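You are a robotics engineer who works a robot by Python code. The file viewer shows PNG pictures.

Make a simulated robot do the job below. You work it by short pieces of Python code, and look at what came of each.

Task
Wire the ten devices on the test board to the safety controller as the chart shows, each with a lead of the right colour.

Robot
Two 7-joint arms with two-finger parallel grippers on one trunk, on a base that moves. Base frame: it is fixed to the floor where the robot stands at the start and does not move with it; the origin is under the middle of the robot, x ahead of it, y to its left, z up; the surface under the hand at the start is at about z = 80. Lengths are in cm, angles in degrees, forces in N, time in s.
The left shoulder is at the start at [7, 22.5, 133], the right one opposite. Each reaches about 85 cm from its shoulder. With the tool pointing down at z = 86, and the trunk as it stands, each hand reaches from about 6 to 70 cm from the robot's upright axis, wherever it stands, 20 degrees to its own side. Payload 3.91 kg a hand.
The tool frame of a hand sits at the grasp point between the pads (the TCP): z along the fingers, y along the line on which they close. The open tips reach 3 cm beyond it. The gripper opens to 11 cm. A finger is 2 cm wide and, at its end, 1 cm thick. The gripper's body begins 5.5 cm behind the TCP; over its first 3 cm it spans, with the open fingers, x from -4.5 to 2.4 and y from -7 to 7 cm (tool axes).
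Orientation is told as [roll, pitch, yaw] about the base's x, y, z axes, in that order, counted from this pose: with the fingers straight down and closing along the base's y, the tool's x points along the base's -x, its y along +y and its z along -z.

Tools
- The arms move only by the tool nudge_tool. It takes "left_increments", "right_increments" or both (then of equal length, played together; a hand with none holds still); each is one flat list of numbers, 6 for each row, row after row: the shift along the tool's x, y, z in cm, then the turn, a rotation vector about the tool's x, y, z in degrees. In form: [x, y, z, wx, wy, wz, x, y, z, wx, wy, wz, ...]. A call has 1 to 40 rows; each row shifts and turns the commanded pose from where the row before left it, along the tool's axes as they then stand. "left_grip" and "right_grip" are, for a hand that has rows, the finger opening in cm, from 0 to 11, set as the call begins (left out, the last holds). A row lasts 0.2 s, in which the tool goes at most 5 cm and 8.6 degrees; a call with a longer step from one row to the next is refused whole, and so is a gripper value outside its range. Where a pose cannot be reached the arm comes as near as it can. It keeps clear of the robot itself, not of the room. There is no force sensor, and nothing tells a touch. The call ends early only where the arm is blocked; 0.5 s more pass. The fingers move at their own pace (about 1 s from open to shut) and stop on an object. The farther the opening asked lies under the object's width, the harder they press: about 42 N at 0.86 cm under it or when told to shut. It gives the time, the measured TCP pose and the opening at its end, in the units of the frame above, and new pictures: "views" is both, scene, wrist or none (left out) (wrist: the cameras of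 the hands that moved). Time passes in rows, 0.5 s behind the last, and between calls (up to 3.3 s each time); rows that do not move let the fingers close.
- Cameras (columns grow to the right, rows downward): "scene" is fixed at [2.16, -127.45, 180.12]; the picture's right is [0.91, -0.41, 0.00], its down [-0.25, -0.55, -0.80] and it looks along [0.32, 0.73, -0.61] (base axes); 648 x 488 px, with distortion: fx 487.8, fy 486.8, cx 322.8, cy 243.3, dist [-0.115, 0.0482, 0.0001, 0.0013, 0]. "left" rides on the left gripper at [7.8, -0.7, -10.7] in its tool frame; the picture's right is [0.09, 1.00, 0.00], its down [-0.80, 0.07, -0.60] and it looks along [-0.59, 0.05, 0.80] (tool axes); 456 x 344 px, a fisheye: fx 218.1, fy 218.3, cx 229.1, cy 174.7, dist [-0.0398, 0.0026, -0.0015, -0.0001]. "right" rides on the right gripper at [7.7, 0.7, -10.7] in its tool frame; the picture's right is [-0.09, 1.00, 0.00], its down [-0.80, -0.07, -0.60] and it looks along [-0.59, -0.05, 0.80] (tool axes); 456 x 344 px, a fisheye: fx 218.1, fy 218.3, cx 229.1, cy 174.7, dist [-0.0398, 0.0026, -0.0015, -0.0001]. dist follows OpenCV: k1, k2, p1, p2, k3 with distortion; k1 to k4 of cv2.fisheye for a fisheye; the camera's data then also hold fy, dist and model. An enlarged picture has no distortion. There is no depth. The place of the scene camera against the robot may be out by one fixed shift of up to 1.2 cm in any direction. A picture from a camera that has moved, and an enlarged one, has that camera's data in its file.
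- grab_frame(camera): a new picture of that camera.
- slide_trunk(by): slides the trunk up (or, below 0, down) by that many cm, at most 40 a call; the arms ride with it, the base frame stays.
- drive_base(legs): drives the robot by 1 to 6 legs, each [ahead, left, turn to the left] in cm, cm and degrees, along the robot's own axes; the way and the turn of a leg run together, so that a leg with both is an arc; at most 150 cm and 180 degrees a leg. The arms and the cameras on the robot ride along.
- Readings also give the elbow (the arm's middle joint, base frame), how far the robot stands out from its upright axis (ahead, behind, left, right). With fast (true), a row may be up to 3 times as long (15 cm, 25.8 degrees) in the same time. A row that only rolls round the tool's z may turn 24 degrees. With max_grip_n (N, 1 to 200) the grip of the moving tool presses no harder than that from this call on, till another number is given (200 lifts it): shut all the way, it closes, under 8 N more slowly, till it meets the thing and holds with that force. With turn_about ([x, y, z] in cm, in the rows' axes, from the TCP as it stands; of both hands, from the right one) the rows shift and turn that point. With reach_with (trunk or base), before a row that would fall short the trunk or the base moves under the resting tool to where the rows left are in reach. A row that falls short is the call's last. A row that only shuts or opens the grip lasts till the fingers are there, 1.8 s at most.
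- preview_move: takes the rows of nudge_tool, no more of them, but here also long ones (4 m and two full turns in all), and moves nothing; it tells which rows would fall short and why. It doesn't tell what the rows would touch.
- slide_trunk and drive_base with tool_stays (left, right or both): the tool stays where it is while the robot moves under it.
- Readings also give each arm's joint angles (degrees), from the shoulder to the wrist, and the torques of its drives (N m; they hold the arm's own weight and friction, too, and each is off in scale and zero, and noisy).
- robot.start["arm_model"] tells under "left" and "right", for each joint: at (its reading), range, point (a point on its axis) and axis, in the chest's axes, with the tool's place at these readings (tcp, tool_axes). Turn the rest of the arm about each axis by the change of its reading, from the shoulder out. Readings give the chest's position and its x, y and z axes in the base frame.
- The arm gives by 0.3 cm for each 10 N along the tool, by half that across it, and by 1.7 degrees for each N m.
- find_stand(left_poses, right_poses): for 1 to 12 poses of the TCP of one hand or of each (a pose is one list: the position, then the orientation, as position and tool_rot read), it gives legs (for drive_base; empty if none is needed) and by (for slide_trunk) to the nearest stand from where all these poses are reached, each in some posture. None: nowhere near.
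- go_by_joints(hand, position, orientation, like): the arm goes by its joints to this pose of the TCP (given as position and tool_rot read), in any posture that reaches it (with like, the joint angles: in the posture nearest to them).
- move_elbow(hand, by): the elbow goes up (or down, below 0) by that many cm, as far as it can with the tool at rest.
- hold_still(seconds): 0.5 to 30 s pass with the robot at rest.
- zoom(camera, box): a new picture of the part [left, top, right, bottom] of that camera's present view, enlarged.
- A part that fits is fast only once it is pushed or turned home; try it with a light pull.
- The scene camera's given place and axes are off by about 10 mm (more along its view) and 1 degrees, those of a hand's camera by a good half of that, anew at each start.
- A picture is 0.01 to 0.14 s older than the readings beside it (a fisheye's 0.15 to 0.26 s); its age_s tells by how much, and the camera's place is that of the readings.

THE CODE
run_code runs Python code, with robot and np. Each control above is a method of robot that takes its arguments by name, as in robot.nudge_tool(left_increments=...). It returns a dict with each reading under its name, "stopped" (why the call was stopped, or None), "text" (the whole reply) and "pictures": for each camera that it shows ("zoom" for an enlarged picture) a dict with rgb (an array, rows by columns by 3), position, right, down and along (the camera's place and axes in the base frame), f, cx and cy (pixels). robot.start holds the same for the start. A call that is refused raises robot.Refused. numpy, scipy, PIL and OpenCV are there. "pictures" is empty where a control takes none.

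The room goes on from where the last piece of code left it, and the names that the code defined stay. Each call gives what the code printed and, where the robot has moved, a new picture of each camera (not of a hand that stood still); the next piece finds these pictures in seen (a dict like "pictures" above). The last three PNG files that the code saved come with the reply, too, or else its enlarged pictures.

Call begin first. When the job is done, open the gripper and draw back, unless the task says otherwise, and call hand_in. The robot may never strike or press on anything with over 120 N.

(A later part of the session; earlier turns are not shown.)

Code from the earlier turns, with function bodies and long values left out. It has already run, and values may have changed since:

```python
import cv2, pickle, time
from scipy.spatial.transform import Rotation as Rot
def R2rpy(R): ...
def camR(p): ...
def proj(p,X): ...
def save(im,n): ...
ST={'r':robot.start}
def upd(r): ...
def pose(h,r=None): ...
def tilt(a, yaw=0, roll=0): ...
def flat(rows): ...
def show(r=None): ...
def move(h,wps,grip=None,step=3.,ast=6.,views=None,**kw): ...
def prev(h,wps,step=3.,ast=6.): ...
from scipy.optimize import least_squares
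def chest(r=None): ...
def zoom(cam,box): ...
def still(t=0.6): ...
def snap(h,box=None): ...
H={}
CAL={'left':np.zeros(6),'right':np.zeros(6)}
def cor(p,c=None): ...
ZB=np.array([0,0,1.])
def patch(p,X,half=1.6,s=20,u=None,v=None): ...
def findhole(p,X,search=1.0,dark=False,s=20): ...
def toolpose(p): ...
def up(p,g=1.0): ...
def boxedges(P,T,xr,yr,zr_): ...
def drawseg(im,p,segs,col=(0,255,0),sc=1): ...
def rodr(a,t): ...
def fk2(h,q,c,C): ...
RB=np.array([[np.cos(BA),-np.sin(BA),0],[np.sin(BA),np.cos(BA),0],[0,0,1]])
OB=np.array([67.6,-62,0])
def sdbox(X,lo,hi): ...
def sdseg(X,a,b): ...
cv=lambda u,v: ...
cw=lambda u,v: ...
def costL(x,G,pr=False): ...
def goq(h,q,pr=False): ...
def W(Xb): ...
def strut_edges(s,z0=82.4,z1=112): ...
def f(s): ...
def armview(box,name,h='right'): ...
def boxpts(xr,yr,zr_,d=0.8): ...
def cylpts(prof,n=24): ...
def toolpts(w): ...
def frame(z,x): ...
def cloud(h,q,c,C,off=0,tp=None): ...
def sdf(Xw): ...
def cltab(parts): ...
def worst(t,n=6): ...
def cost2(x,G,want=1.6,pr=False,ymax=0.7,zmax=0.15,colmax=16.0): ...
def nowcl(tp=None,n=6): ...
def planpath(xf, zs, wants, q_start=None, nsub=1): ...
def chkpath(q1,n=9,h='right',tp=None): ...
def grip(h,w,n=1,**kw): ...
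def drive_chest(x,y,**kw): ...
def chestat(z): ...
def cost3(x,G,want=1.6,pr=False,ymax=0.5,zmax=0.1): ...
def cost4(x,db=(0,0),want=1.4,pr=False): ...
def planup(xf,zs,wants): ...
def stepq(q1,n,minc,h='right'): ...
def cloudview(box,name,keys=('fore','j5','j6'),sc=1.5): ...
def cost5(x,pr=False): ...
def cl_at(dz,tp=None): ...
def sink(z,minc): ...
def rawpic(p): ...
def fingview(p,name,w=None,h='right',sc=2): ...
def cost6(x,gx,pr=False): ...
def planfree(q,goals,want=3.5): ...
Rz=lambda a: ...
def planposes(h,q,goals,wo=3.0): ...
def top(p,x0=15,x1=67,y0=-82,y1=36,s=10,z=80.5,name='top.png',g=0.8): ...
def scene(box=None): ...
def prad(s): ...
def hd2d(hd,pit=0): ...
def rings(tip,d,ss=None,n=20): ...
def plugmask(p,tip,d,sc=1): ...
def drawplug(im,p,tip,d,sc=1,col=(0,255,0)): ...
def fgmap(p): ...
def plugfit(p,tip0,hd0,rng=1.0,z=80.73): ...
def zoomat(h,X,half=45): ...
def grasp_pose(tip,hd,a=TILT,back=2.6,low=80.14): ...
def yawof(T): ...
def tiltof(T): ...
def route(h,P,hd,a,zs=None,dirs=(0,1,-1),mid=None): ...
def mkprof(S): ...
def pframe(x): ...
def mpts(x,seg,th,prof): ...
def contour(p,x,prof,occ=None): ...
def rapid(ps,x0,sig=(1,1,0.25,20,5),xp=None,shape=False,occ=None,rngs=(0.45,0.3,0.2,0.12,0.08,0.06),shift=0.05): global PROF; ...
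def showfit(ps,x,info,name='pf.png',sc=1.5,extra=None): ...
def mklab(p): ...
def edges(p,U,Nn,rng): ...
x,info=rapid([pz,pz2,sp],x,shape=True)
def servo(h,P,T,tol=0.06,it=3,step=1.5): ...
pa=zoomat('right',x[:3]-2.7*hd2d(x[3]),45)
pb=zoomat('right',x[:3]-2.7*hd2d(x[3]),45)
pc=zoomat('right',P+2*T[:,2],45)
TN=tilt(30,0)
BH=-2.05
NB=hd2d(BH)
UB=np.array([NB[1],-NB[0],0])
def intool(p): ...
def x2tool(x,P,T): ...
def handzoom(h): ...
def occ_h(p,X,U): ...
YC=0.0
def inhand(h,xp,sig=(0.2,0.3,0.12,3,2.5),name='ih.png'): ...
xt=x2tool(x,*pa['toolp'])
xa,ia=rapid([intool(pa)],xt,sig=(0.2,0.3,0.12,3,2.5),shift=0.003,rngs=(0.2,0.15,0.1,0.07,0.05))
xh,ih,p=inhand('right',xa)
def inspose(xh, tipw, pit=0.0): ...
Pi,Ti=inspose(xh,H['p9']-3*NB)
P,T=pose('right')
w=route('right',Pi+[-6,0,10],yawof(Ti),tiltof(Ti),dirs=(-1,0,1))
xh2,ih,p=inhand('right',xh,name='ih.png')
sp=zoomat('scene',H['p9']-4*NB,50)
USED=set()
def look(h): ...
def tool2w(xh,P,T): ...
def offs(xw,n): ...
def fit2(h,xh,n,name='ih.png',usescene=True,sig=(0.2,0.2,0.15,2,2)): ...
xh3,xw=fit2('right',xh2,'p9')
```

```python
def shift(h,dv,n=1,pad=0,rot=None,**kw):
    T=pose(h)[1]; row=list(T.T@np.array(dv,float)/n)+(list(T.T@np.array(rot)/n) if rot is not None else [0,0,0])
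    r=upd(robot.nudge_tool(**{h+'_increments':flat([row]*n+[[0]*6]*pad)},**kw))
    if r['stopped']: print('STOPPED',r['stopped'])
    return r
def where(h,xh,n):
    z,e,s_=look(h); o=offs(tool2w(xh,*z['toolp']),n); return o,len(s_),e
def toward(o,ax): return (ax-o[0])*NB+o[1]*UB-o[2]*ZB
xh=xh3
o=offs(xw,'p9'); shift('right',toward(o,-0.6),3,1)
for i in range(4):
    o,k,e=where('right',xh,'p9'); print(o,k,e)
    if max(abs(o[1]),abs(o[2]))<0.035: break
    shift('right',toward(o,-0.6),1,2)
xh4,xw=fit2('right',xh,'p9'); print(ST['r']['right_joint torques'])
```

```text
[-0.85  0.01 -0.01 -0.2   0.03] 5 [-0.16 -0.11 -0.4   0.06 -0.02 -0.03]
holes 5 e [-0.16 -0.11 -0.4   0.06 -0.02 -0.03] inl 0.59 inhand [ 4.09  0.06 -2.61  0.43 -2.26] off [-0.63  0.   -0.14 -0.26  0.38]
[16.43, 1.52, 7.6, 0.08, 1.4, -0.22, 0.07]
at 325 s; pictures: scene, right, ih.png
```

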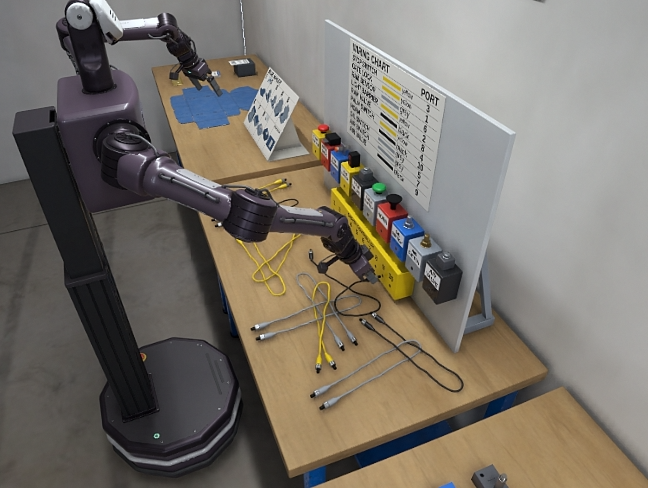

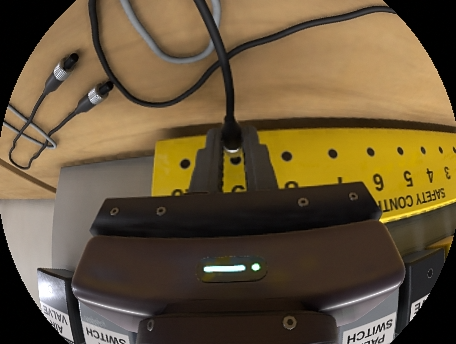

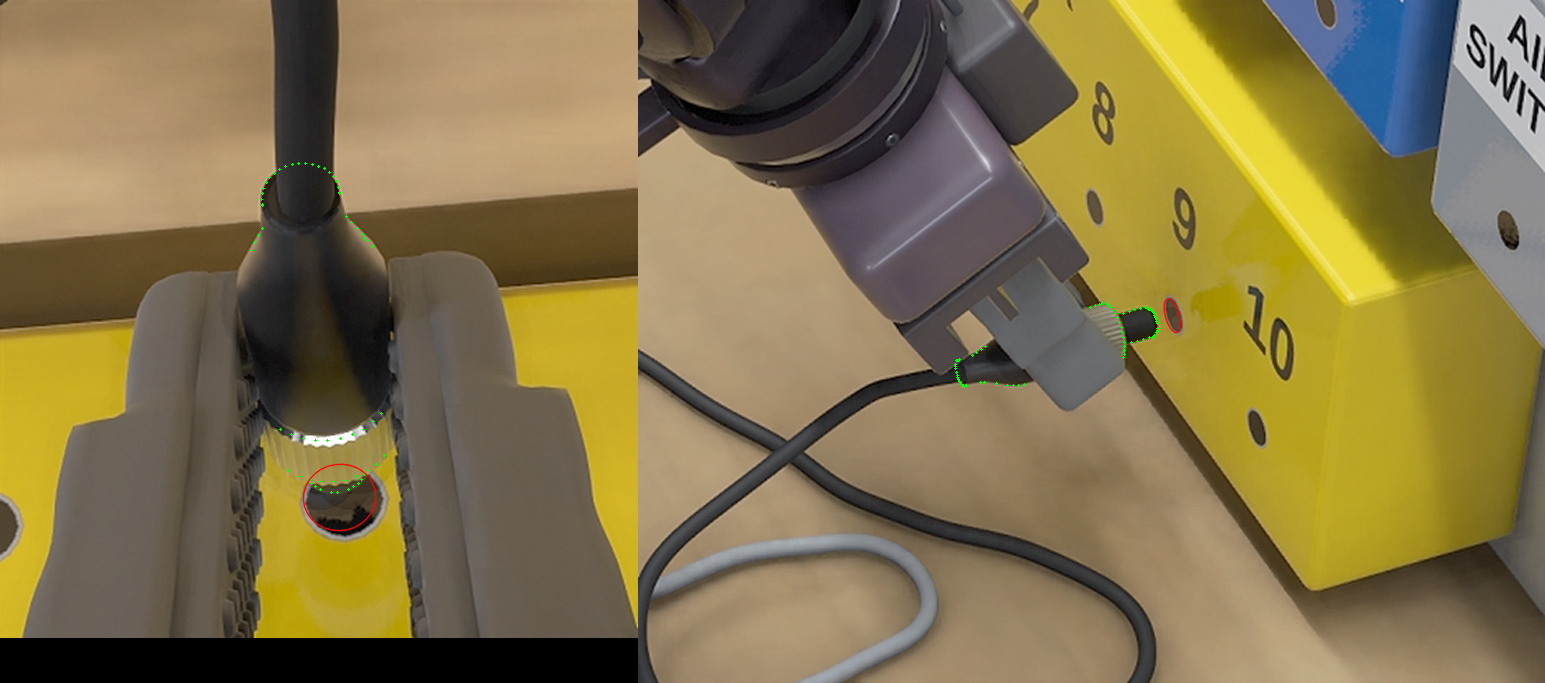

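```python
def hidden(pic,X,P,T,w=1.4,plug=True):
    c=(pic['position']-P)@T; t=np.linspace(0,2*np.pi,12); R_=X+0.85*(np.outer(np.cos(t),UB)+np.outer(np.sin(t),ZB)); Y=(np.vstack([R_,X])-P)@T
    s=np.linspace(0,1,120)[:,None,None]; Q=(Y[None]*(1-s)+c*s).reshape(-1,3); ay=np.abs(Q[:,1]-0.06)
    m=(np.abs(Q[:,0])<1.1)&(ay>w/2-0.05)&(ay<w/2+np.where(Q[:,2]>0.8,1.1,1.7))&(Q[:,2]<3.05)|(np.abs(Q[:,0])<2.3)&(ay<5.9)&(Q[:,2]<-6.1)&(Q[:,2]>-11)
    if plug is not None and plug is not True:
        Qn=Q@TN.T; d=hd2d(plug[3],plug[4]); ss=(plug[:3]-Qn)@d; rr=np.linalg.norm(Qn-(plug[:3]-ss[:,None]*d),axis=1); m|=(ss>0)&(ss<5.5)&(rr<prad(ss))
    return m.any()
def look(h,xh=None,pr=False):
    raw=snap(h); rz=snap(h,[190,95,274,179] if h=='right' else [182,95,266,179]); p=cor(raw); pz=cor(rz); ob=[]; P,T=toolpose(rz)
    for pic,src in((p,raw),(pz,rz)):
        for n,X in H.items():
            v=X-pic['position']; u=proj(pic,X)[0]; mg=0.9*pic['f']/np.linalg.norm(v)
            if n in USED or v@NB/np.linalg.norm(v)<0.62 or not(mg<u[0]<pic['rgb'].shape[1]-mg and mg<u[1]<pic['rgb'].shape[0]-mg): continue
            if hidden(pic,X,P,T,ST['r'][h+'_width'],xh): continue
            dk=n in('RAMV','AIRV'); o=findhole(pic,X,0.4,dk)
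            if pr: print(n,src is raw,o and ((o[0]-X).round(3),round(o[1],2)))
            if o and o[1]>(0.6 if dk else 0.87): ob.append((src,n,o[2],np.linalg.norm(v)))
    def f(e): return np.r_[np.concatenate([(proj(cor(s,CAL[h]+e),H[n])[0]-u)*d/s['f']/0.02 for s,n,u,d in ob]+[[]]),e[:3]/0.05,e[3:]/0.08]
    e=least_squares(f,np.zeros(6),loss='soft_l1').x if ob else np.zeros(6)
    z=cor(rz,CAL[h]+e); D=camR(z)@camR(pz).T; z['toolp']=(z['position']+D@(P-pz['position']),D@T); z['native']=raw
    return z,e,[o[1] for o in ob]
z,e,s_=look('right',xh,True); print(e,s_,offs(tool2w(xh,*z['toolp']),'p9'))
rz=snap('right',[190,95,274,179]); raw=snap('right'); print(rz['position'],raw['position'],rz['f'],rz['cx'],rz['cy'],rz['age_s'],raw['age_s'],rz['rgb'].shape)
```

```text
p5 True (array([-0.01, -0.31,  0.19]), 0.98)
p6 True (array([-0.01, -0.2 ,  0.2 ]), 0.98)
p7 True (array([-0.  , -0.08,  0.19]), 0.98)
p8 True (array([0.  , 0.04, 0.19]), 0.98)
RAMV True None
[-0.12 -0.13 -0.31  0.05  0.02 -0.03] ['p5', 'p6', 'p7', 'p8'] [-0.76  0.06 -0.04 -0.16  0.04]
[ 44.66 -36.19  91.45] [ 44.66 -36.19  91.45] 1106.6 211.6 433.1 0.223 0.223 (456, 456, 3)
at 325 s; pictures: 380_zoom.png, 381_zoom.png
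```

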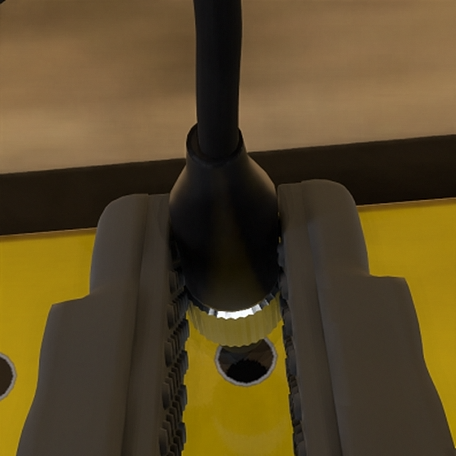

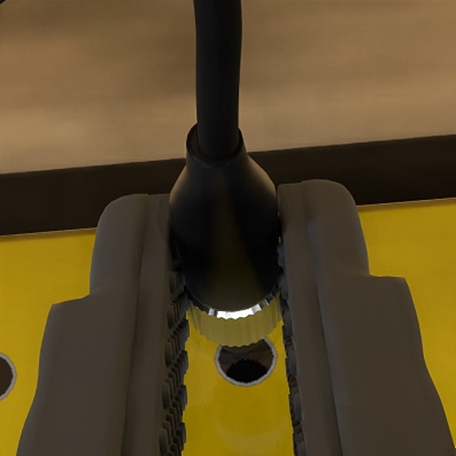

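```python
for i in range(4):
    still(0.7); z,e,s_=look('right',xh); print(ST['r']['time_s'],z['age_s'],pose('right')[0],z['native']['position'],e,len(s_),offs(tool2w(xh,*z['toolp']),'p9'))
xh4,xw=fit2('right',xh,'p9')
```

```text
325.7 0.225 [ 56.67 -37.46  86.63] [ 44.63 -36.2   91.45] [-0.09 -0.03 -0.11  0.    0.02 -0.01] 5 [-0.55  0.06  0.01 -0.19  0.13]
326.4 0.193 [ 56.67 -37.47  86.64] [ 44.63 -36.21  91.45] [-0.08 -0.02 -0.1  -0.    0.02 -0.01] 5 [-0.55  0.05  0.01 -0.19  0.15]
327.1 0.194 [ 56.67 -37.47  86.64] [ 44.63 -36.21  91.45] [-0.08 -0.02 -0.1  -0.    0.02 -0.01] 5 [-0.55  0.05  0.01 -0.18  0.14]
327.8 0.196 [ 56.67 -37.47  86.64] [ 44.63 -36.2   91.45] [-0.09 -0.02 -0.1  -0.    0.02 -0.01] 5 [-0.55  0.06  0.01 -0.19  0.14]
holes 5 e [-0.09 -0.02 -0.1  -0.    0.02 -0.01] inl 0.78 inhand [ 3.86  0.06 -2.48  0.34 -2.7 ] off [-0.56  0.05 -0.   -0.35  0.05]
at 328 s; pictures: scene, ih.png
```

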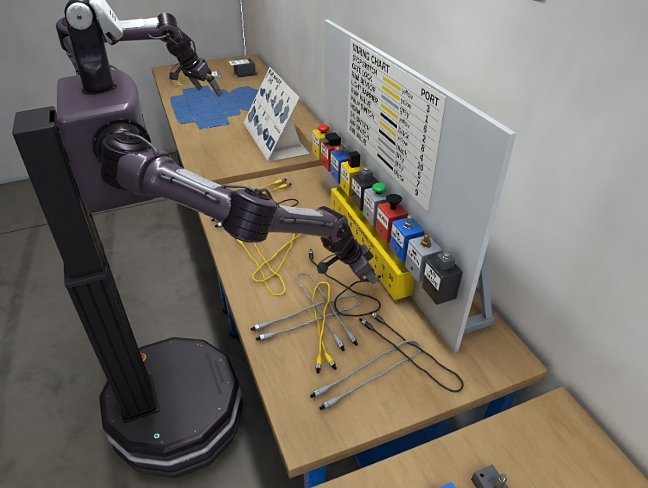

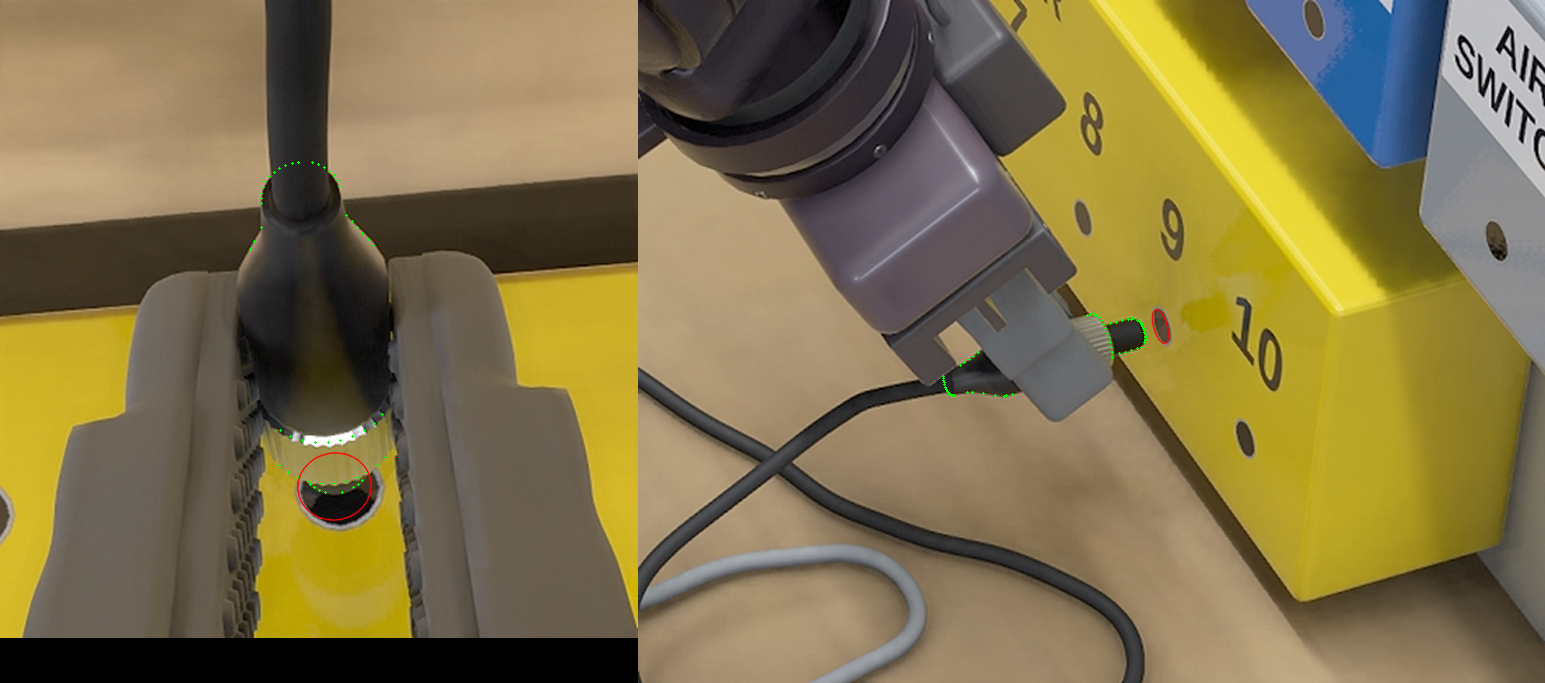

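```python
raw=cor(snap('right')); D=[]
for box in([255,120,335,200],[270,130,330,190],[240,100,380,240],[300,120,380,200]):
    zz=cor(snap('right',box))
    for n in('p8','p7','p6'):
        u=proj(zz,H[n])[0]
        if not(50<u[0]<406 and 50<u[1]<406): continue
        a=findhole(raw,H[n],0.4); b=findhole(zz,H[n],0.4)
        if a and b:
            d=b[2]-proj(zz,a[0])[0]; print(box,n,zz['f'],d,d/zz['f']*218.1,round(b[1],2))
raw=scene(); zz=scene([300,170,420,260])
for n in('p3','p4','p5','p2'):
    a=findhole(raw,H[n],0.4); b=findhole(zz,H[n],0.4); print(n,a and (a[0]-H[n]).round(3),b and (b[0]-H[n]).round(3))
save(np.zeros((8,8,3),np.uint8),'x.png')
```

```text
[255, 120, 335, 200] p8 1063.2 [3.07 3.09] [0.63 0.63] 0.98
[270, 130, 330, 190] p8 1412.1 [4.27 4.15] [0.66 0.64] 0.98
[240, 100, 380, 240] p8 532.4 [1.43 1.44] [0.59 0.59] 0.98
[240, 100, 380, 240] p7 532.4 [1.23 1.4 ] [0.5  0.57] 0.98
[240, 100, 380, 240] p6 532.4 [1.35 1.46] [0.55 0.6 ] 0.98
[300, 120, 380, 200] p7 842.7 [2.21 2.25] [0.57 0.58] 0.98
[300, 120, 380, 200] p6 842.7 [2.32 2.3 ] [0.6 0.6] 0.98
p3 None [-0.   -0.07  0.12]
p4 None None
p5 None [-0.   -0.05  0.06]
p2 None [-0.01 -0.19 -0.14]
at 328 s; pictures: x.png
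```

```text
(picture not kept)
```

```python
def snap(h,box=None):
    p=dict(robot.grab_frame(camera=h)['pictures'][h]) if box is None else dict(zoom(h,box))
    if box is not None: d=0.0032*p['f']-0.33; p['cx']+=d; p['cy']+=d
    p['h']=h; p['tool']=pose(h); p['q']=ST['r'][h+'_joint angles']; return p
def where(h,xh,n):
    still(0.7); z,e,s_=look(h,xh); o=offs(tool2w(xh,*z['toolp']),n); return o,len(s_),e
xh,xw=fit2('right',xh,'p9',name=None)
for i in range(5):
    o,k,e=where('right',xh,'p9'); print(o,k,e)
    if max(abs(o[1]),abs(o[2]))<0.035: break
    shift('right',toward(o,-0.45))
print(ST['r']['right_joint torques'])
for dx in (0.5,0.5):
    shift('right',dx*NB,2); o,k,e=where('right',xh,'p9'); print('push',o,k,e,ST['r']['right_joint torques'])
z,_,_=look('right',xh); sp=zoomat('scene',H['p9']-2*NB,40)
save(np.hstack([np.pad(up(z,0.7),((0,32),(0,0),(0,0))),up(sp,0.8)]),'ins.png')
```

```text
holes 5 e [-0.09 -0.02 -0.1  -0.    0.02 -0.01] inl 0.85 inhand [ 3.84  0.02 -2.51  0.32 -2.68] off [-0.58  0.01 -0.03 -0.37  0.07]
[-0.58  0.01 -0.03 -0.37  0.07] 5 [-0.09 -0.02 -0.1  -0.    0.02 -0.01]
[16.87, 1.59, 7.32, -0.04, 1.25, -0.18, 0.07]
push [-0.12 -0.03 -0.04 -0.39  0.04] 6 [-0.08 -0.02  0.1   0.01 -0.08  0.06] [17.19, 1.54, 7.43, -0.03, 1.25, -0.17, 0.07]
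push [ 0.28 -0.   -0.01 -0.24  0.04] 6 [ 0.04 -0.    0.09  0.01 -0.02 -0.04] [18.49, 2.7, 7.88, -2.37, 1.72, -0.57, 0.07]
at 331 s; pictures: scene, right, ins.png
```

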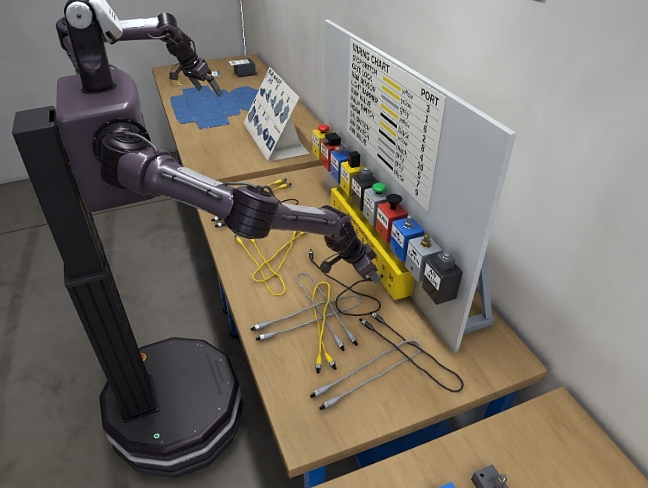

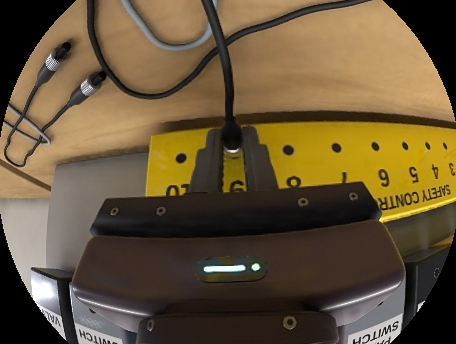

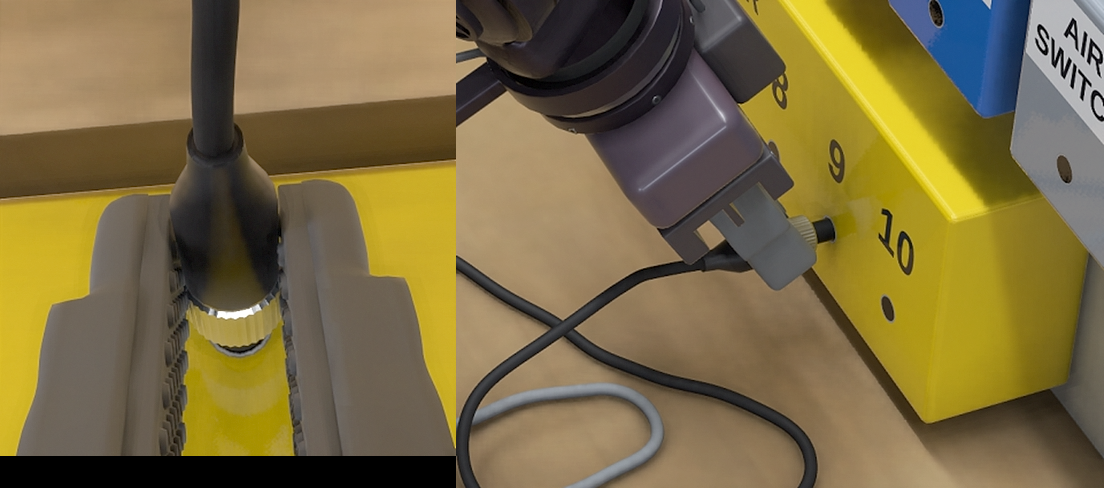

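```python
def force(h,tq0,X=None):
    c,C=chest(); P,T,pts,axs=fk2(h,ST['r'][h+'_joint angles'],c,C); X=P+3*T[:,2] if X is None else X
    J=np.array([np.cross(a,(X-p)/100) for a,p in zip(axs,pts)]); w=np.array([1,1,1.5,1.5,3,3,3.])
    F=np.linalg.lstsq(J*w[:,None],(np.array(ST['r'][h+'_joint torques'])-tq0)*w,rcond=None)[0]
    return np.array([F@NB,-F@UB,F[2]]).round(1)
tq0=np.array([17.19,1.54,7.43,-0.03,1.25,-0.17,0.07]); print(force('right',tq0))
for i in range(6):
    shift('right',0.3*NB,2); o,k,e=where('right',xh,'p9'); F=force('right',tq0); print('push',o,k,'F',F)
    if F[0]>28 or o[0]>1.25: break
z,_,_=look('right',xh); sp=zoomat('scene',H['p9']-2*NB,40)
save(np.hstack([np.pad(up(z,0.7),((0,32),(0,0),(0,0))),up(sp,0.8)]),'ins.png')
```

```text
[ 4.7 -2.1 -1.8]
push [ 0.51  0.01 -0.01 -0.22 -0.06] 5 F [ 8.1 -2.3 -3.5]
push [ 0.61  0.   -0.01 -0.17 -0.32] 5 F [12.9 -2.6 -5.8]
push [ 0.99 -0.   -0.01 -0.24 -0.29] 5 F [13.2 -2.2 -5.4]
push [ 1.12 -0.   -0.01 -0.28 -0.35] 5 F [17.  -1.8 -7.4]
push [ 1.14 -0.   -0.02 -0.16 -0.56] 5 F [ 25.9  -2.2 -11.1]
push [ 1.16  0.   -0.03 -0.08 -0.85] 4 F [ 32.5  -2.  -13.4]
at 340 s; pictures: scene, right, ins.png
```

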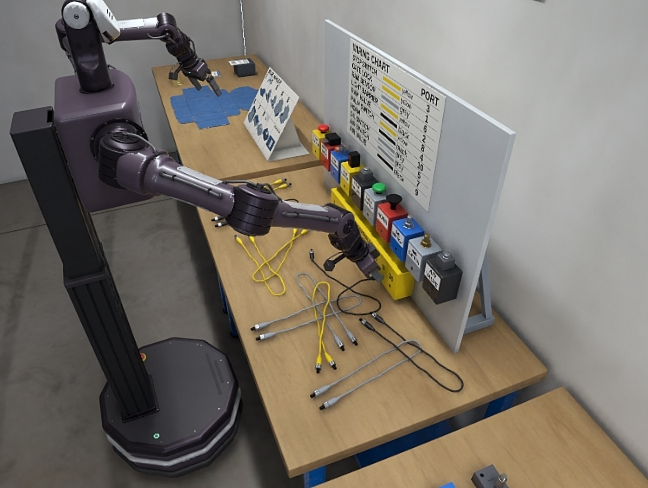

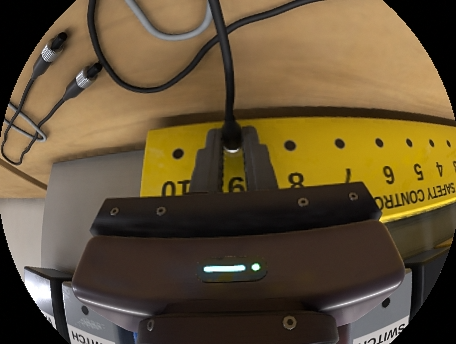

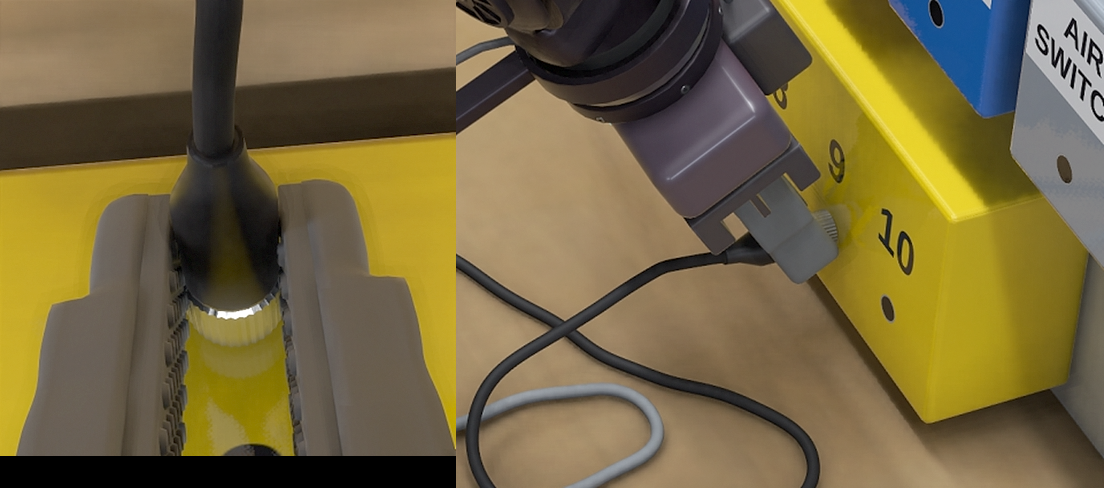

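```python
for dx in (-0.9,-0.2,-0.15):
    shift('right',dx*NB,2); o,k,e=where('right',xh,'p9'); F=force('right',tq0); print('back',o,k,'F',F)
    if F[0]<-5: break
```

```text
back [ 1.15 -0.   -0.02 -0.27 -0.21] 5 F [10.5 -1.1 -4.4]
back [ 1.13  0.   -0.   -0.45 -0.02] 5 F [ 0.9 -0.6  0.1]
back [ 1.16  0.   -0.02 -0.39  0.28] 5 F [-3.9 -1.   2. ]
at 344 s; pictures: scene, 455_zoom.png, 459_zoom.png, 463_zoom.png
```

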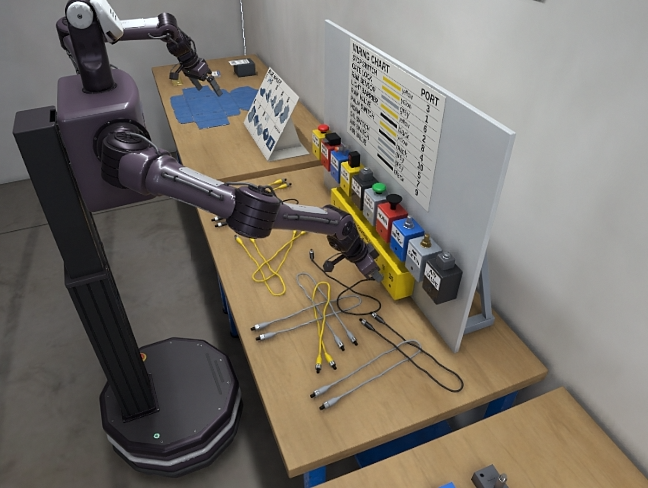

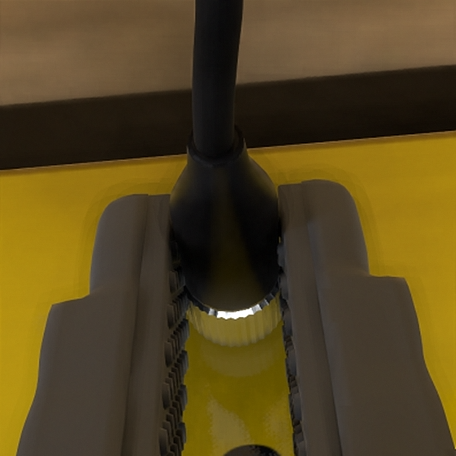

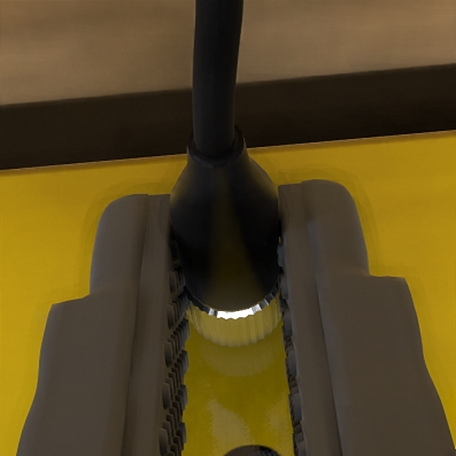

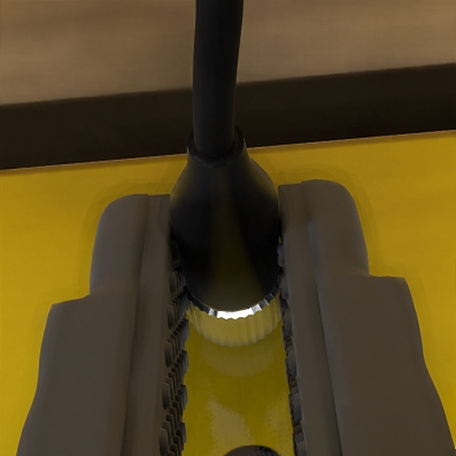

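```python
shift('right',0.3*NB,2); grip('right',2.8); P,T=pose('right')
move('right',[(P-3*T[:,2],T),(P-3*T[:,2]+[-6,0,8],T)],step=1.5); still(0.8); USED.add('p9')
def seatcheck(n,name='seat.png',h='right',usehand=True):
    x0=np.r_[H[n]+1.15*NB,BH,0]; ps=[zoomat('scene',H[n]-2*NB,36)]
    if usehand: ps.append(zoomat(h,H[n]-2*NB,40))
    def occ(p,X,U): return (X-H[n])@NB>-0.05
    x,info=rapid(ps,x0,sig=(0.5,0.05,0.05,4,4),occ=occ,rngs=(0.25,0.18,0.12,0.08),shift=0.03)
    showfit(ps,x,info,name,1.2); print(n,'seat',offs(x,n),info['inl']); return x
seatcheck('p9'); top(scene([190,170,480,430]))
```

```text
p9 seat [ 1.09  0.01  0.01 -0.22 -0.02] 0.82
at 349 s; pictures: scene, right, seat.png, top.png
```

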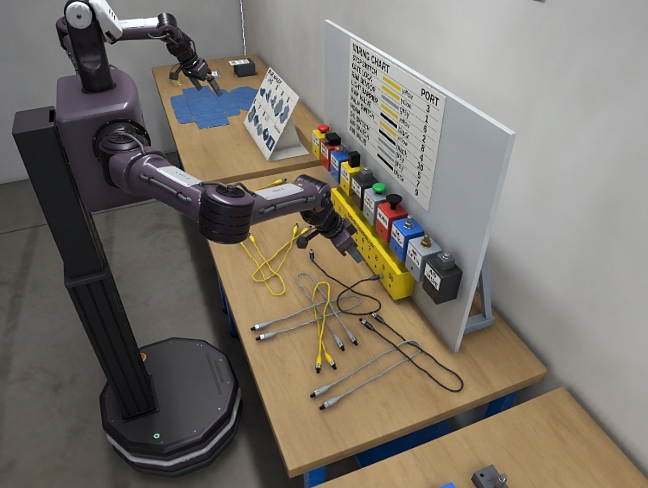

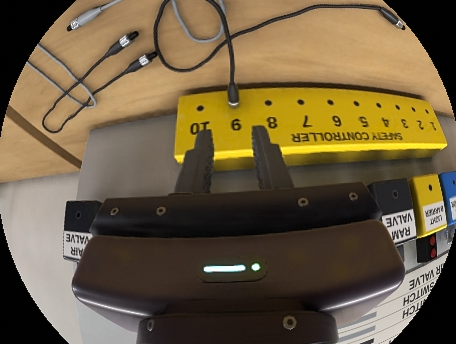

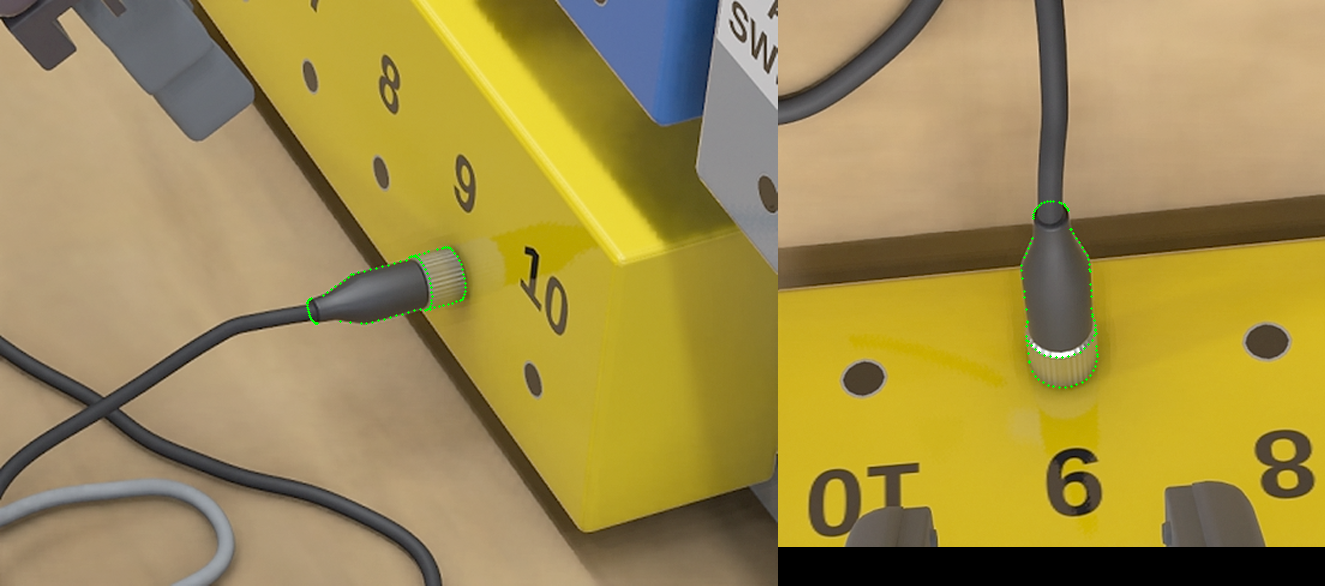

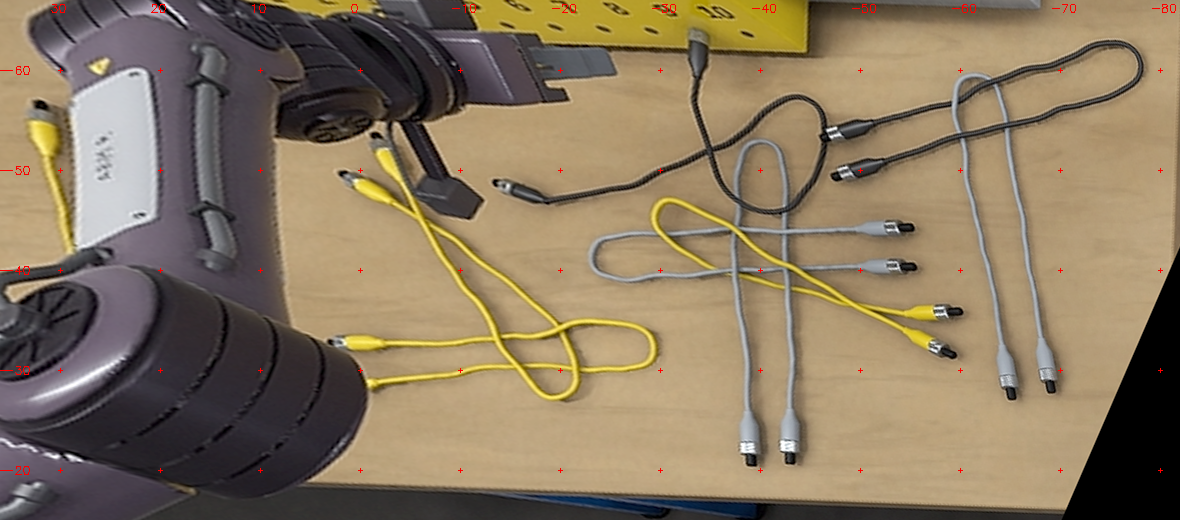

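```python
zc=scene([335,30,455,220]); im=patch(zc,np.array([68.3,-21.5,124.]),22,18)[0]; save(im,'chart.png')
def front_sdf(Xw):
    X=(Xw-OB)@RB; out={'board':sdbox(X,(-1.3,-5.6,70),(0.05,86,142.2)),'dev':sdbox(X,(-7.3,-1.8,95.8),(-1,82.5,111)),'ctrl':sdbox(X,(-7.2,15.5,80),(-1,65.5,92.5))}
    if USED: out['plugs']=np.min([sdseg(Xw,H[n],H[n]-4.2*NB)-0.8 for n in USED],0)
    return out
J6S=cylpts([(-22.5,2.5),(-21,4.0),(-19,4.5),(-17,4.2)],16)
def toolclear(P,T,w=3.2):
    F,B=toolpts(w); out={}
    for k,v in(('fing',F),('body',B),('j6',J6S)):
        X=P+v@T.T
        for o,d in front_sdf(X).items(): out[k+'/'+o]=float(d.min())
        if k!='fing': out[k+'/table']=float(X[:,2].min()-80)
    return out
def pathclear(h,w,wd=3.2):
    p,R=pose(h); best=None
    for P1,R1 in w:
        rv=Rot.from_matrix(R.T@R1).as_rotvec()
        for s in np.linspace(0.2,1,5):
            t=worst(toolclear(p+(P1-p)*s,R@Rot.from_rotvec(rv*s).as_matrix(),wd),1)
            if best is None or min(t.values())<min(best.values()): best=t
        p,R=np.array(P1,float),R1
    return best
def armclear(h='right'):
    c,C=chest(); q=ST['r'][h+'_joint angles']; P,_,_,_=fk2(h,q,c,C); parts=cloud(h,q,c,C,pose(h)[0]-P)[0]
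    return worst({k+'/'+o:float(d.min()) for k,v in parts.items() if k in('j6','j5','fore','elb') for o,d in list(front_sdf(v).items())+[('table',v[:,2]-80)]},2)
def grasp_pose(x,a=27.,roll=0.,back=2.6,low=80.1,w=3.2):
    d=hd2d(x[3],x[4]); T=tilt(a,x[3],roll); A=np.array(x[:3])-back*d      # point on the plug axis
    up_=rodr(hd2d(x[3]),np.radians(roll))@ZB
    h0=A[2]-(low+abs(T[2,0])+abs(T[2,1])*(w/2+0.8))
    h0=min(h0,0.45)
    Q=A-up_*h0/up_[2]
    return Q-3*T[:,2],T
def footprint(im,p,sc,P,T,w):
    for s in(-1,1): drawseg(im,p,boxedges(P,T,(-1,1),(s*w/2+0.05,s*(w/2+1)+0.05),(2.9,3)),(255,0,0),sc)
CUR={}
def travel(h,P,hd,a,roll=0,dirs=(0,1,-1),mid=None,wd=3.2,minc=2.0,step=3.5):
    w=route(h,P,hd,a,dirs=dirs,mid=mid)
    if w is None: raise RuntimeError('no route')
    w[-1]=(w[-1][0],tilt(a,hd,roll)); pc=pathclear(h,w,wd)
    if min(pc.values())<minc: raise RuntimeError('route too near %s'%pc)
    r=move(h,w,step=step,ast=8)
    if r['stopped']: raise RuntimeError(r['stopped'])
    return r
def locate(tip0,hd0,usescene=True):
    sp=zoomat('scene',np.r_[tip0[:2],80.7]-2.7*hd2d(hd0),32); tip,hd,s_=plugfit(sp,tip0,hd0)
    x,info=rapid([sp],np.r_[tip[:2],80.62,hd,-2],sig=(1,1,.08,20,2)); print('scene fit',x,round(s_,2),info['inl']); return x
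def hover(x,h='right',a=27.,roll=0.,w=3.2,dirs=(0,1,-1),via=None,high=14,back=2.6):
    Pg,Tg=grasp_pose(x,a,roll,w=w,back=back); print('grasp clearance',worst(toolclear(Pg,Tg,w),3))
    Pv=Pg+[0,0,high]; Pv[0]=min(Pv[0],44)
    if via is not None: Pv=np.array(via,float)
    if np.linalg.norm(pose(h)[0]-Pg)>7: travel(h,Pv,x[3],a,roll,dirs)
    ww=[(Pg+[0,0,5],Tg)]; pc=pathclear(h,ww,w); t=prev(h,ww+[(Pg,Tg)])
    if 'every' not in t or min(pc.values())<0.7: raise RuntimeError(str(pc)+t)
    move(h,ww,grip=w,step=2.5); still(0.8); print('arm',armclear(h),ST['r'][h+'_joint angles'])
    CUR.update(h=h,a=a,roll=roll,w=w,back=back); return relook(x)
def relook(x):
    h=CUR['h']; p=zoomat(h,x[:3]-2.7*hd2d(x[3]),50)
    x,info=rapid([p],x,sig=(1,1,.2,20,5)); Pg,Tg=grasp_pose(x,CUR['a'],CUR['roll'],w=CUR['w'],back=CUR['back'])
    showfit([p],x,info,'hover.png',1.3,lambda im,p,sc:footprint(im,p,sc,Pg,Tg,CUR['w'])); print('hover fit',x,info['inl']); CUR['x']=x; return x
x=locate([49.5,-47.3],103)
for rl in(0,-12,12): print(rl,worst(toolclear(*grasp_pose(x,27,rl)),3))
x2=locate([53.3,-46],100)
for rl in(0,-12,12): print(rl,worst(toolclear(*grasp_pose(x2,27,rl)),3))
save(up(scene([350,300,480,400])),'weave.png')
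```

```text
scene fit [ 49.22 -47.45  80.63 106.76  -1.09] 0.83 0.9
0 {'j6/dev': 3.1, 'body/dev': 4.3, 'body/ctrl': 6.36}
-12 {'body/dev': 5.61, 'body/table': 6.87, 'j6/dev': 6.96}
12 {'j6/dev': -0.77, 'body/dev': 1.76, 'body/ctrl': 4.7}
scene fit [ 53.11 -46.31  80.63 106.85  -0.28] 0.74 0.9
0 {'j6/dev': -0.77, 'body/dev': 0.72, 'body/ctrl': 3.11}
-12 {'body/dev': 2.51, 'j6/dev': 3.1, 'body/ctrl': 4.67}
12 {'j6/dev': -2.97, 'body/dev': -1.07, 'j6/board': 1.36}
at 349 s; pictures: chart.png, weave.png
```

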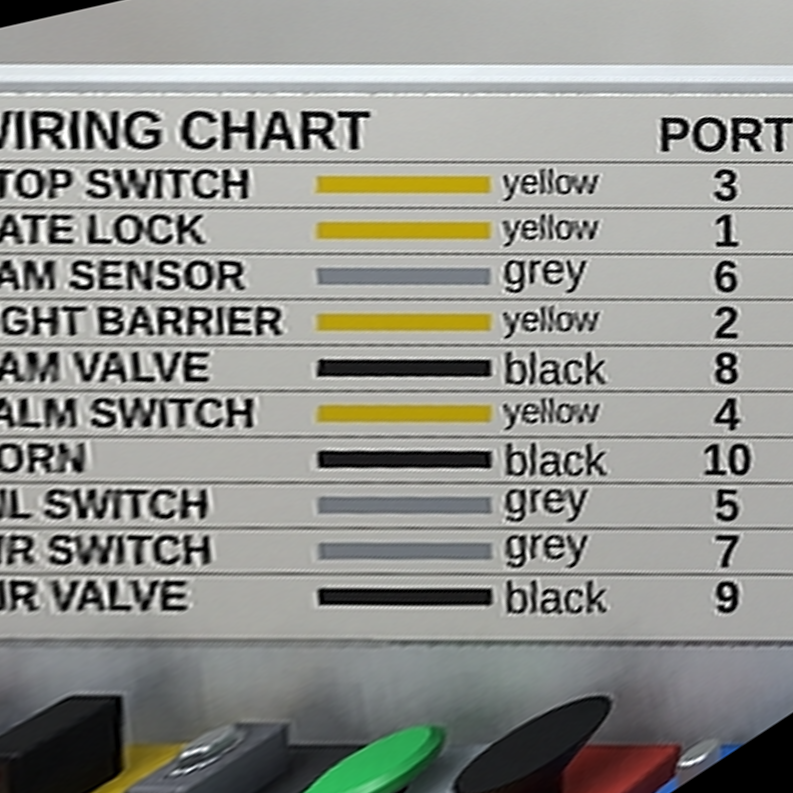

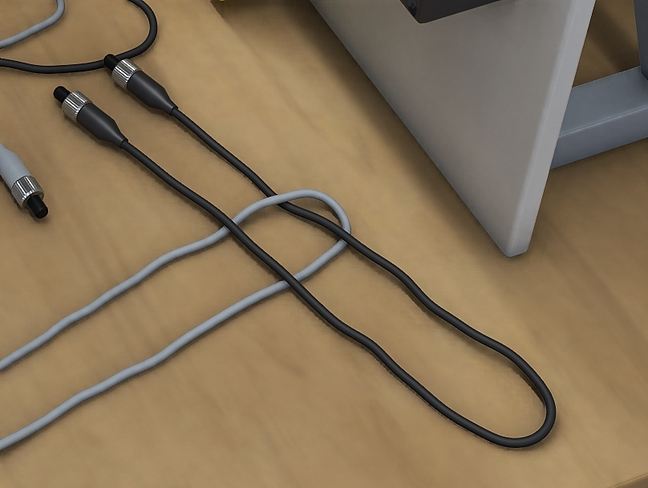

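```python
P,T=pose('right'); move('right',[([42,-42,100],tilt(20,0))])
x=hover(x2,roll=-12,via=[44,-50,98])
```

```text
grasp clearance {'body/dev': 2.51, 'j6/dev': 3.1, 'body/ctrl': 4.67}
Traceback (most recent call last):
  File "code97", line 3, in <module>
    x=hover(x2,roll=-12,via=[44,-50,98])
  File "code96", line 54, in hover
    if 'every' not in t or min(pc.values())<0.7: raise RuntimeError(str(pc)+t)
                                                 ^^^^^^^^^^^^^^^^^^^^^^^^^^^^^
RuntimeError: {'body/dev': 1.13}right hand would fall short: row 5, 6, 7 (row 5: the arm is stretched; short by 0.6 cm and 0.0 degrees; the last pose is in reach with the trunk moved by -10.0 cm; with reach_with the robot looks for a place from which the rows are in reach)
at 354 s; pictures: scene, right
```

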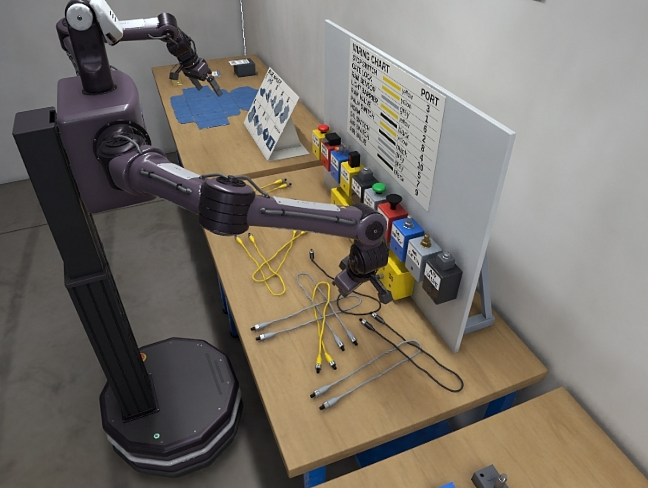

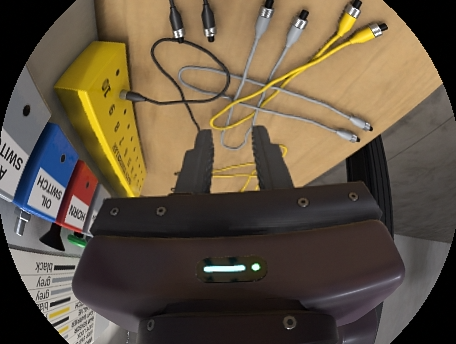

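```python
drive_chest(-2,-13,tool_stays='right'); show()
def hover(x,h='right',a=27.,roll=0.,w=3.2,dirs=(0,1,-1),via=None,high=14,back=2.6,skip=False):
    Pg,Tg=grasp_pose(x,a,roll,w=w,back=back); print('grasp clearance',worst(toolclear(Pg,Tg,w),3)); up_=rodr(hd2d(x[3]),np.radians(roll))@ZB
    Pv=Pg+[0,0,high]; Pv[0]=min(Pv[0],44)
    if via is not None: Pv=np.array(via,float)
    if not skip: travel(h,Pv,x[3],a,roll,dirs)
    Ph=Pg+5*up_; ww=[(Ph*[1,1,1]+(Pv-Ph)*[0.6,0.6,0.25],Tg),(Ph,Tg)]; pc=pathclear(h,ww,w); t=prev(h,ww+[(Pg,Tg)])
    if 'every' not in t or min(pc.values())<0.7: raise RuntimeError(str(pc)+t)
    move(h,ww,grip=w,step=2.5); still(0.8); print('arm',armclear(h),ST['r'][h+'_joint angles'])
    CUR.update(h=h,a=a,roll=roll,w=w,back=back); return relook(x)
x=hover(x2,roll=-12,via=[44,-50,98],skip=True)
```

```text
left [38.11, 41.88, 116.97] [-2.6, -26.9, 26.8] w 10.99 q [37.3, 116.5, -36.0, 111.8, -61.7, 7.1, 128.1] el [-2.17, 36.68, 141.52]
right [44.19, -50.08, 98.07] [-13.6, -26.2, 112.9] w 2.8 q [93.5, 75.5, -111.0, 88.5, -61.5, 28.7, -3.2] el [14.56, -63.9, 130.66]
t 356.2 base [-2.31, -12.65, 0.6] chest [-1.99, -13.02, 130.84] stopped None
grasp clearance {'body/dev': 2.51, 'j6/dev': 3.1, 'body/ctrl': 4.67}
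arm {'j6/dev': 5.02, 'j5/dev': 7.04} [79.4, 51.0, -113.7, 54.6, -50.0, 40.3, -6.5]
hover fit [ 52.97 -46.36  80.67 106.96   0.19] 0.85
at 359 s; pictures: scene, right, left, hover.png
```

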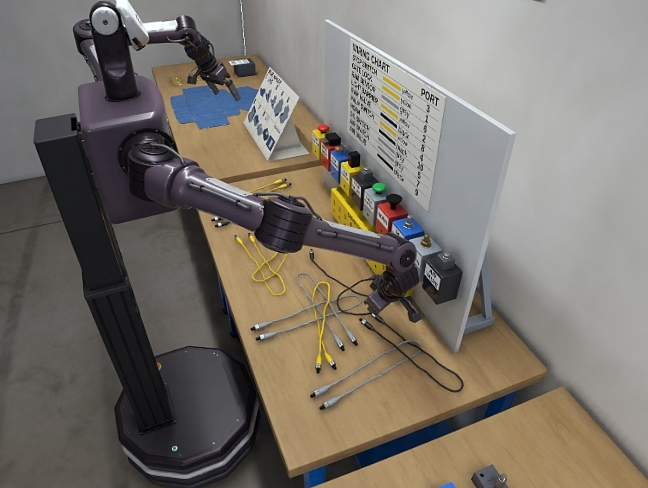

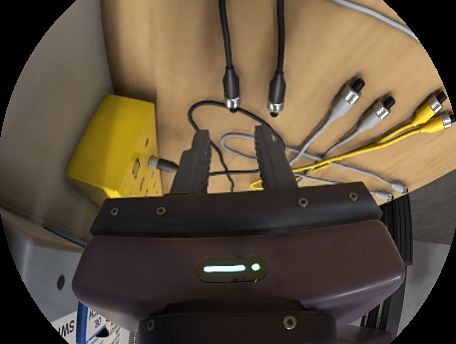

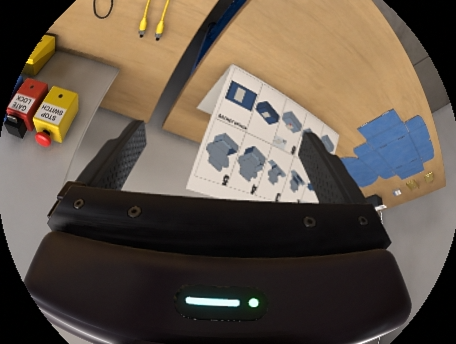

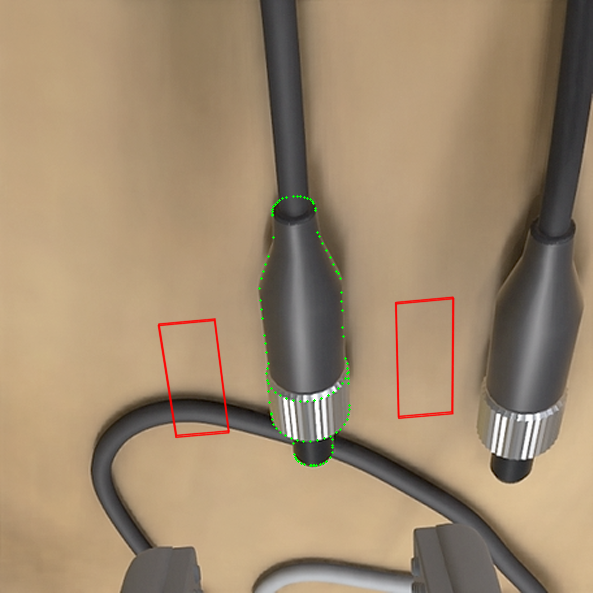

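```python
def grasp_pose(x,a=27.,roll=0.,back=2.6,low=80.05,w=3.2):
    d=hd2d(x[3],x[4]); T=tilt(a,x[3],roll); A=np.array(x[:3])-back*d; up_=rodr(hd2d(x[3]),np.radians(roll))@ZB
    h0=min(A[2]-(low+abs(T[2,0])+abs(T[2,1])*(w/2+0.5)),0.4); CUR['h0']=h0
    return A-up_*h0/up_[2]-3*T[:,2]-0.03*T[:,1],T
def grasp(lift=6):
    h=CUR['h']; x=CUR['x']; Pg,Tg=grasp_pose(x,CUR['a'],CUR['roll'],w=CUR['w'],back=CUR['back']); up_=rodr(hd2d(x[3]),np.radians(CUR['roll']))@ZB
    move(h,[(Pg+1.6*up_,Tg)],grip=CUR['w'],step=1.5); still(0.7)
    p=zoomat(h,x[:3]-2.7*hd2d(x[3]),45); x2,info=rapid([p],x,sig=(.3,.3,.12,5,2),rngs=(0.25,0.18,0.12,0.08,0.06)); P,T=p['toolp']
    if np.linalg.norm(x2[:3]-x[:3])<0.6 and info['inl']>0.55: x=x2
    else: print('close fit rejected',x2,info['inl'])
    Pg,Tg=grasp_pose(x,CUR['a'],CUR['roll'],w=CUR['w'],back=CUR['back']); tq=np.array(ST['r'][h+'_joint torques'])
    shift(h,Pg-P,2,1,rot=np.degrees(Rot.from_matrix(Tg@T.T).as_rotvec())); still(0.5); F=force(h,tq)
    xt=x2tool(x,Pg,Tg); r=grip(h,0.0); wd=r[h+'_width']
    P,T=pose(h); move(h,[(P+lift*up_,T)],step=1.5); still(0.6)
    xt[1]=0.03; xt[3]=0.3; xh,ih,p=inhand(h,xt,sig=(0.15,0.1,0.2,1.5,2),name='ih.png'); CUR['xh']=xh
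    print('h0',round(CUR['h0'],2),'F down',F,'width',wd,ST['r'][h+'_width'],'prior',xt,'inhand',xh,ih['inl']); return 1.15<ST['r'][h+'_width']<1.6
def carry(n,dirs=(0,-1,1),mid=None,up0=None,pre=None,via=(),stand=3.0):
    h=CUR['h']; Pi,Ti=inspose(CUR['xh'],H[n]-stand*NB); P,T=pose(h)
    if up0 is None: up0=np.array([min(P[0],44),P[1],max(P[2],97)])
    ww=[(np.array(up0,float),T)]+[(np.array(v,float),T) for v in via]; pc=pathclear(h,ww,1.4)
    if min(pc.values())<1.0: raise RuntimeError(str(pc))
    r=move(h,ww,step=2.5)
    if pre is None: pre=Pi-10*NB+[0,0,9 if n[0]=='p' else 2]
    travel(h,pre,yawof(Ti),tiltof(Ti),0,dirs,mid,1.4,step=3)
    ww=[(Pi-3*NB+[0,0,1.5 if n[0]=='p' else 0],Ti),(Pi,Ti)]; pc=pathclear(h,ww,1.4); t=prev(h,ww+[(Pi+(stand+2.3)*NB,Ti)])
    if 'every' not in t or min(pc.values())<0.7: raise RuntimeError(str(pc)+t)
    move(h,ww,step=2); still(0.9); print('arm',armclear(h),ST['r'][h+'_joint angles'],'w',ST['r'][h+'_width'])
    CUR['n']=n; CUR['xh'],xw=fit2(h,CUR['xh'],n,name='pre.png')
CUR.update(a=24.,roll=-7.,w=2.3); print(worst(toolclear(*grasp_pose(CUR['x'],24,-7,w=2.3),2.3),3),CUR['h0'])
if grasp(4): carry('p10',up0=[43,-48,94])
```

```text
{'j6/dev': 1.91, 'body/dev': 2.14, 'body/ctrl': 3.7} 0.007101289686303858
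h0 -0.05 F down [ 0.  -0.  -0.1] width 1.35 1.35 prior [ 4.09  0.03 -2.39  0.3   5.81] inhand [ 4.06  0.04 -2.42  0.47  6.37] 0.89
arm {'j6/dev': 10.49, 'j5/dev': 11.75} [72.2, 53.0, -102.8, 86.5, -41.6, -22.2, 119.7] w 1.35
holes 4 e [-0.08 -0.07  0.07  0.04 -0.08 -0.03] inl 0.86 inhand [ 4.2   0.05 -2.48  0.69  7.19] off [-2.83  0.05 -0.23  0.43  0.75]
at 373 s; pictures: scene, right, ih.png, pre.png
```

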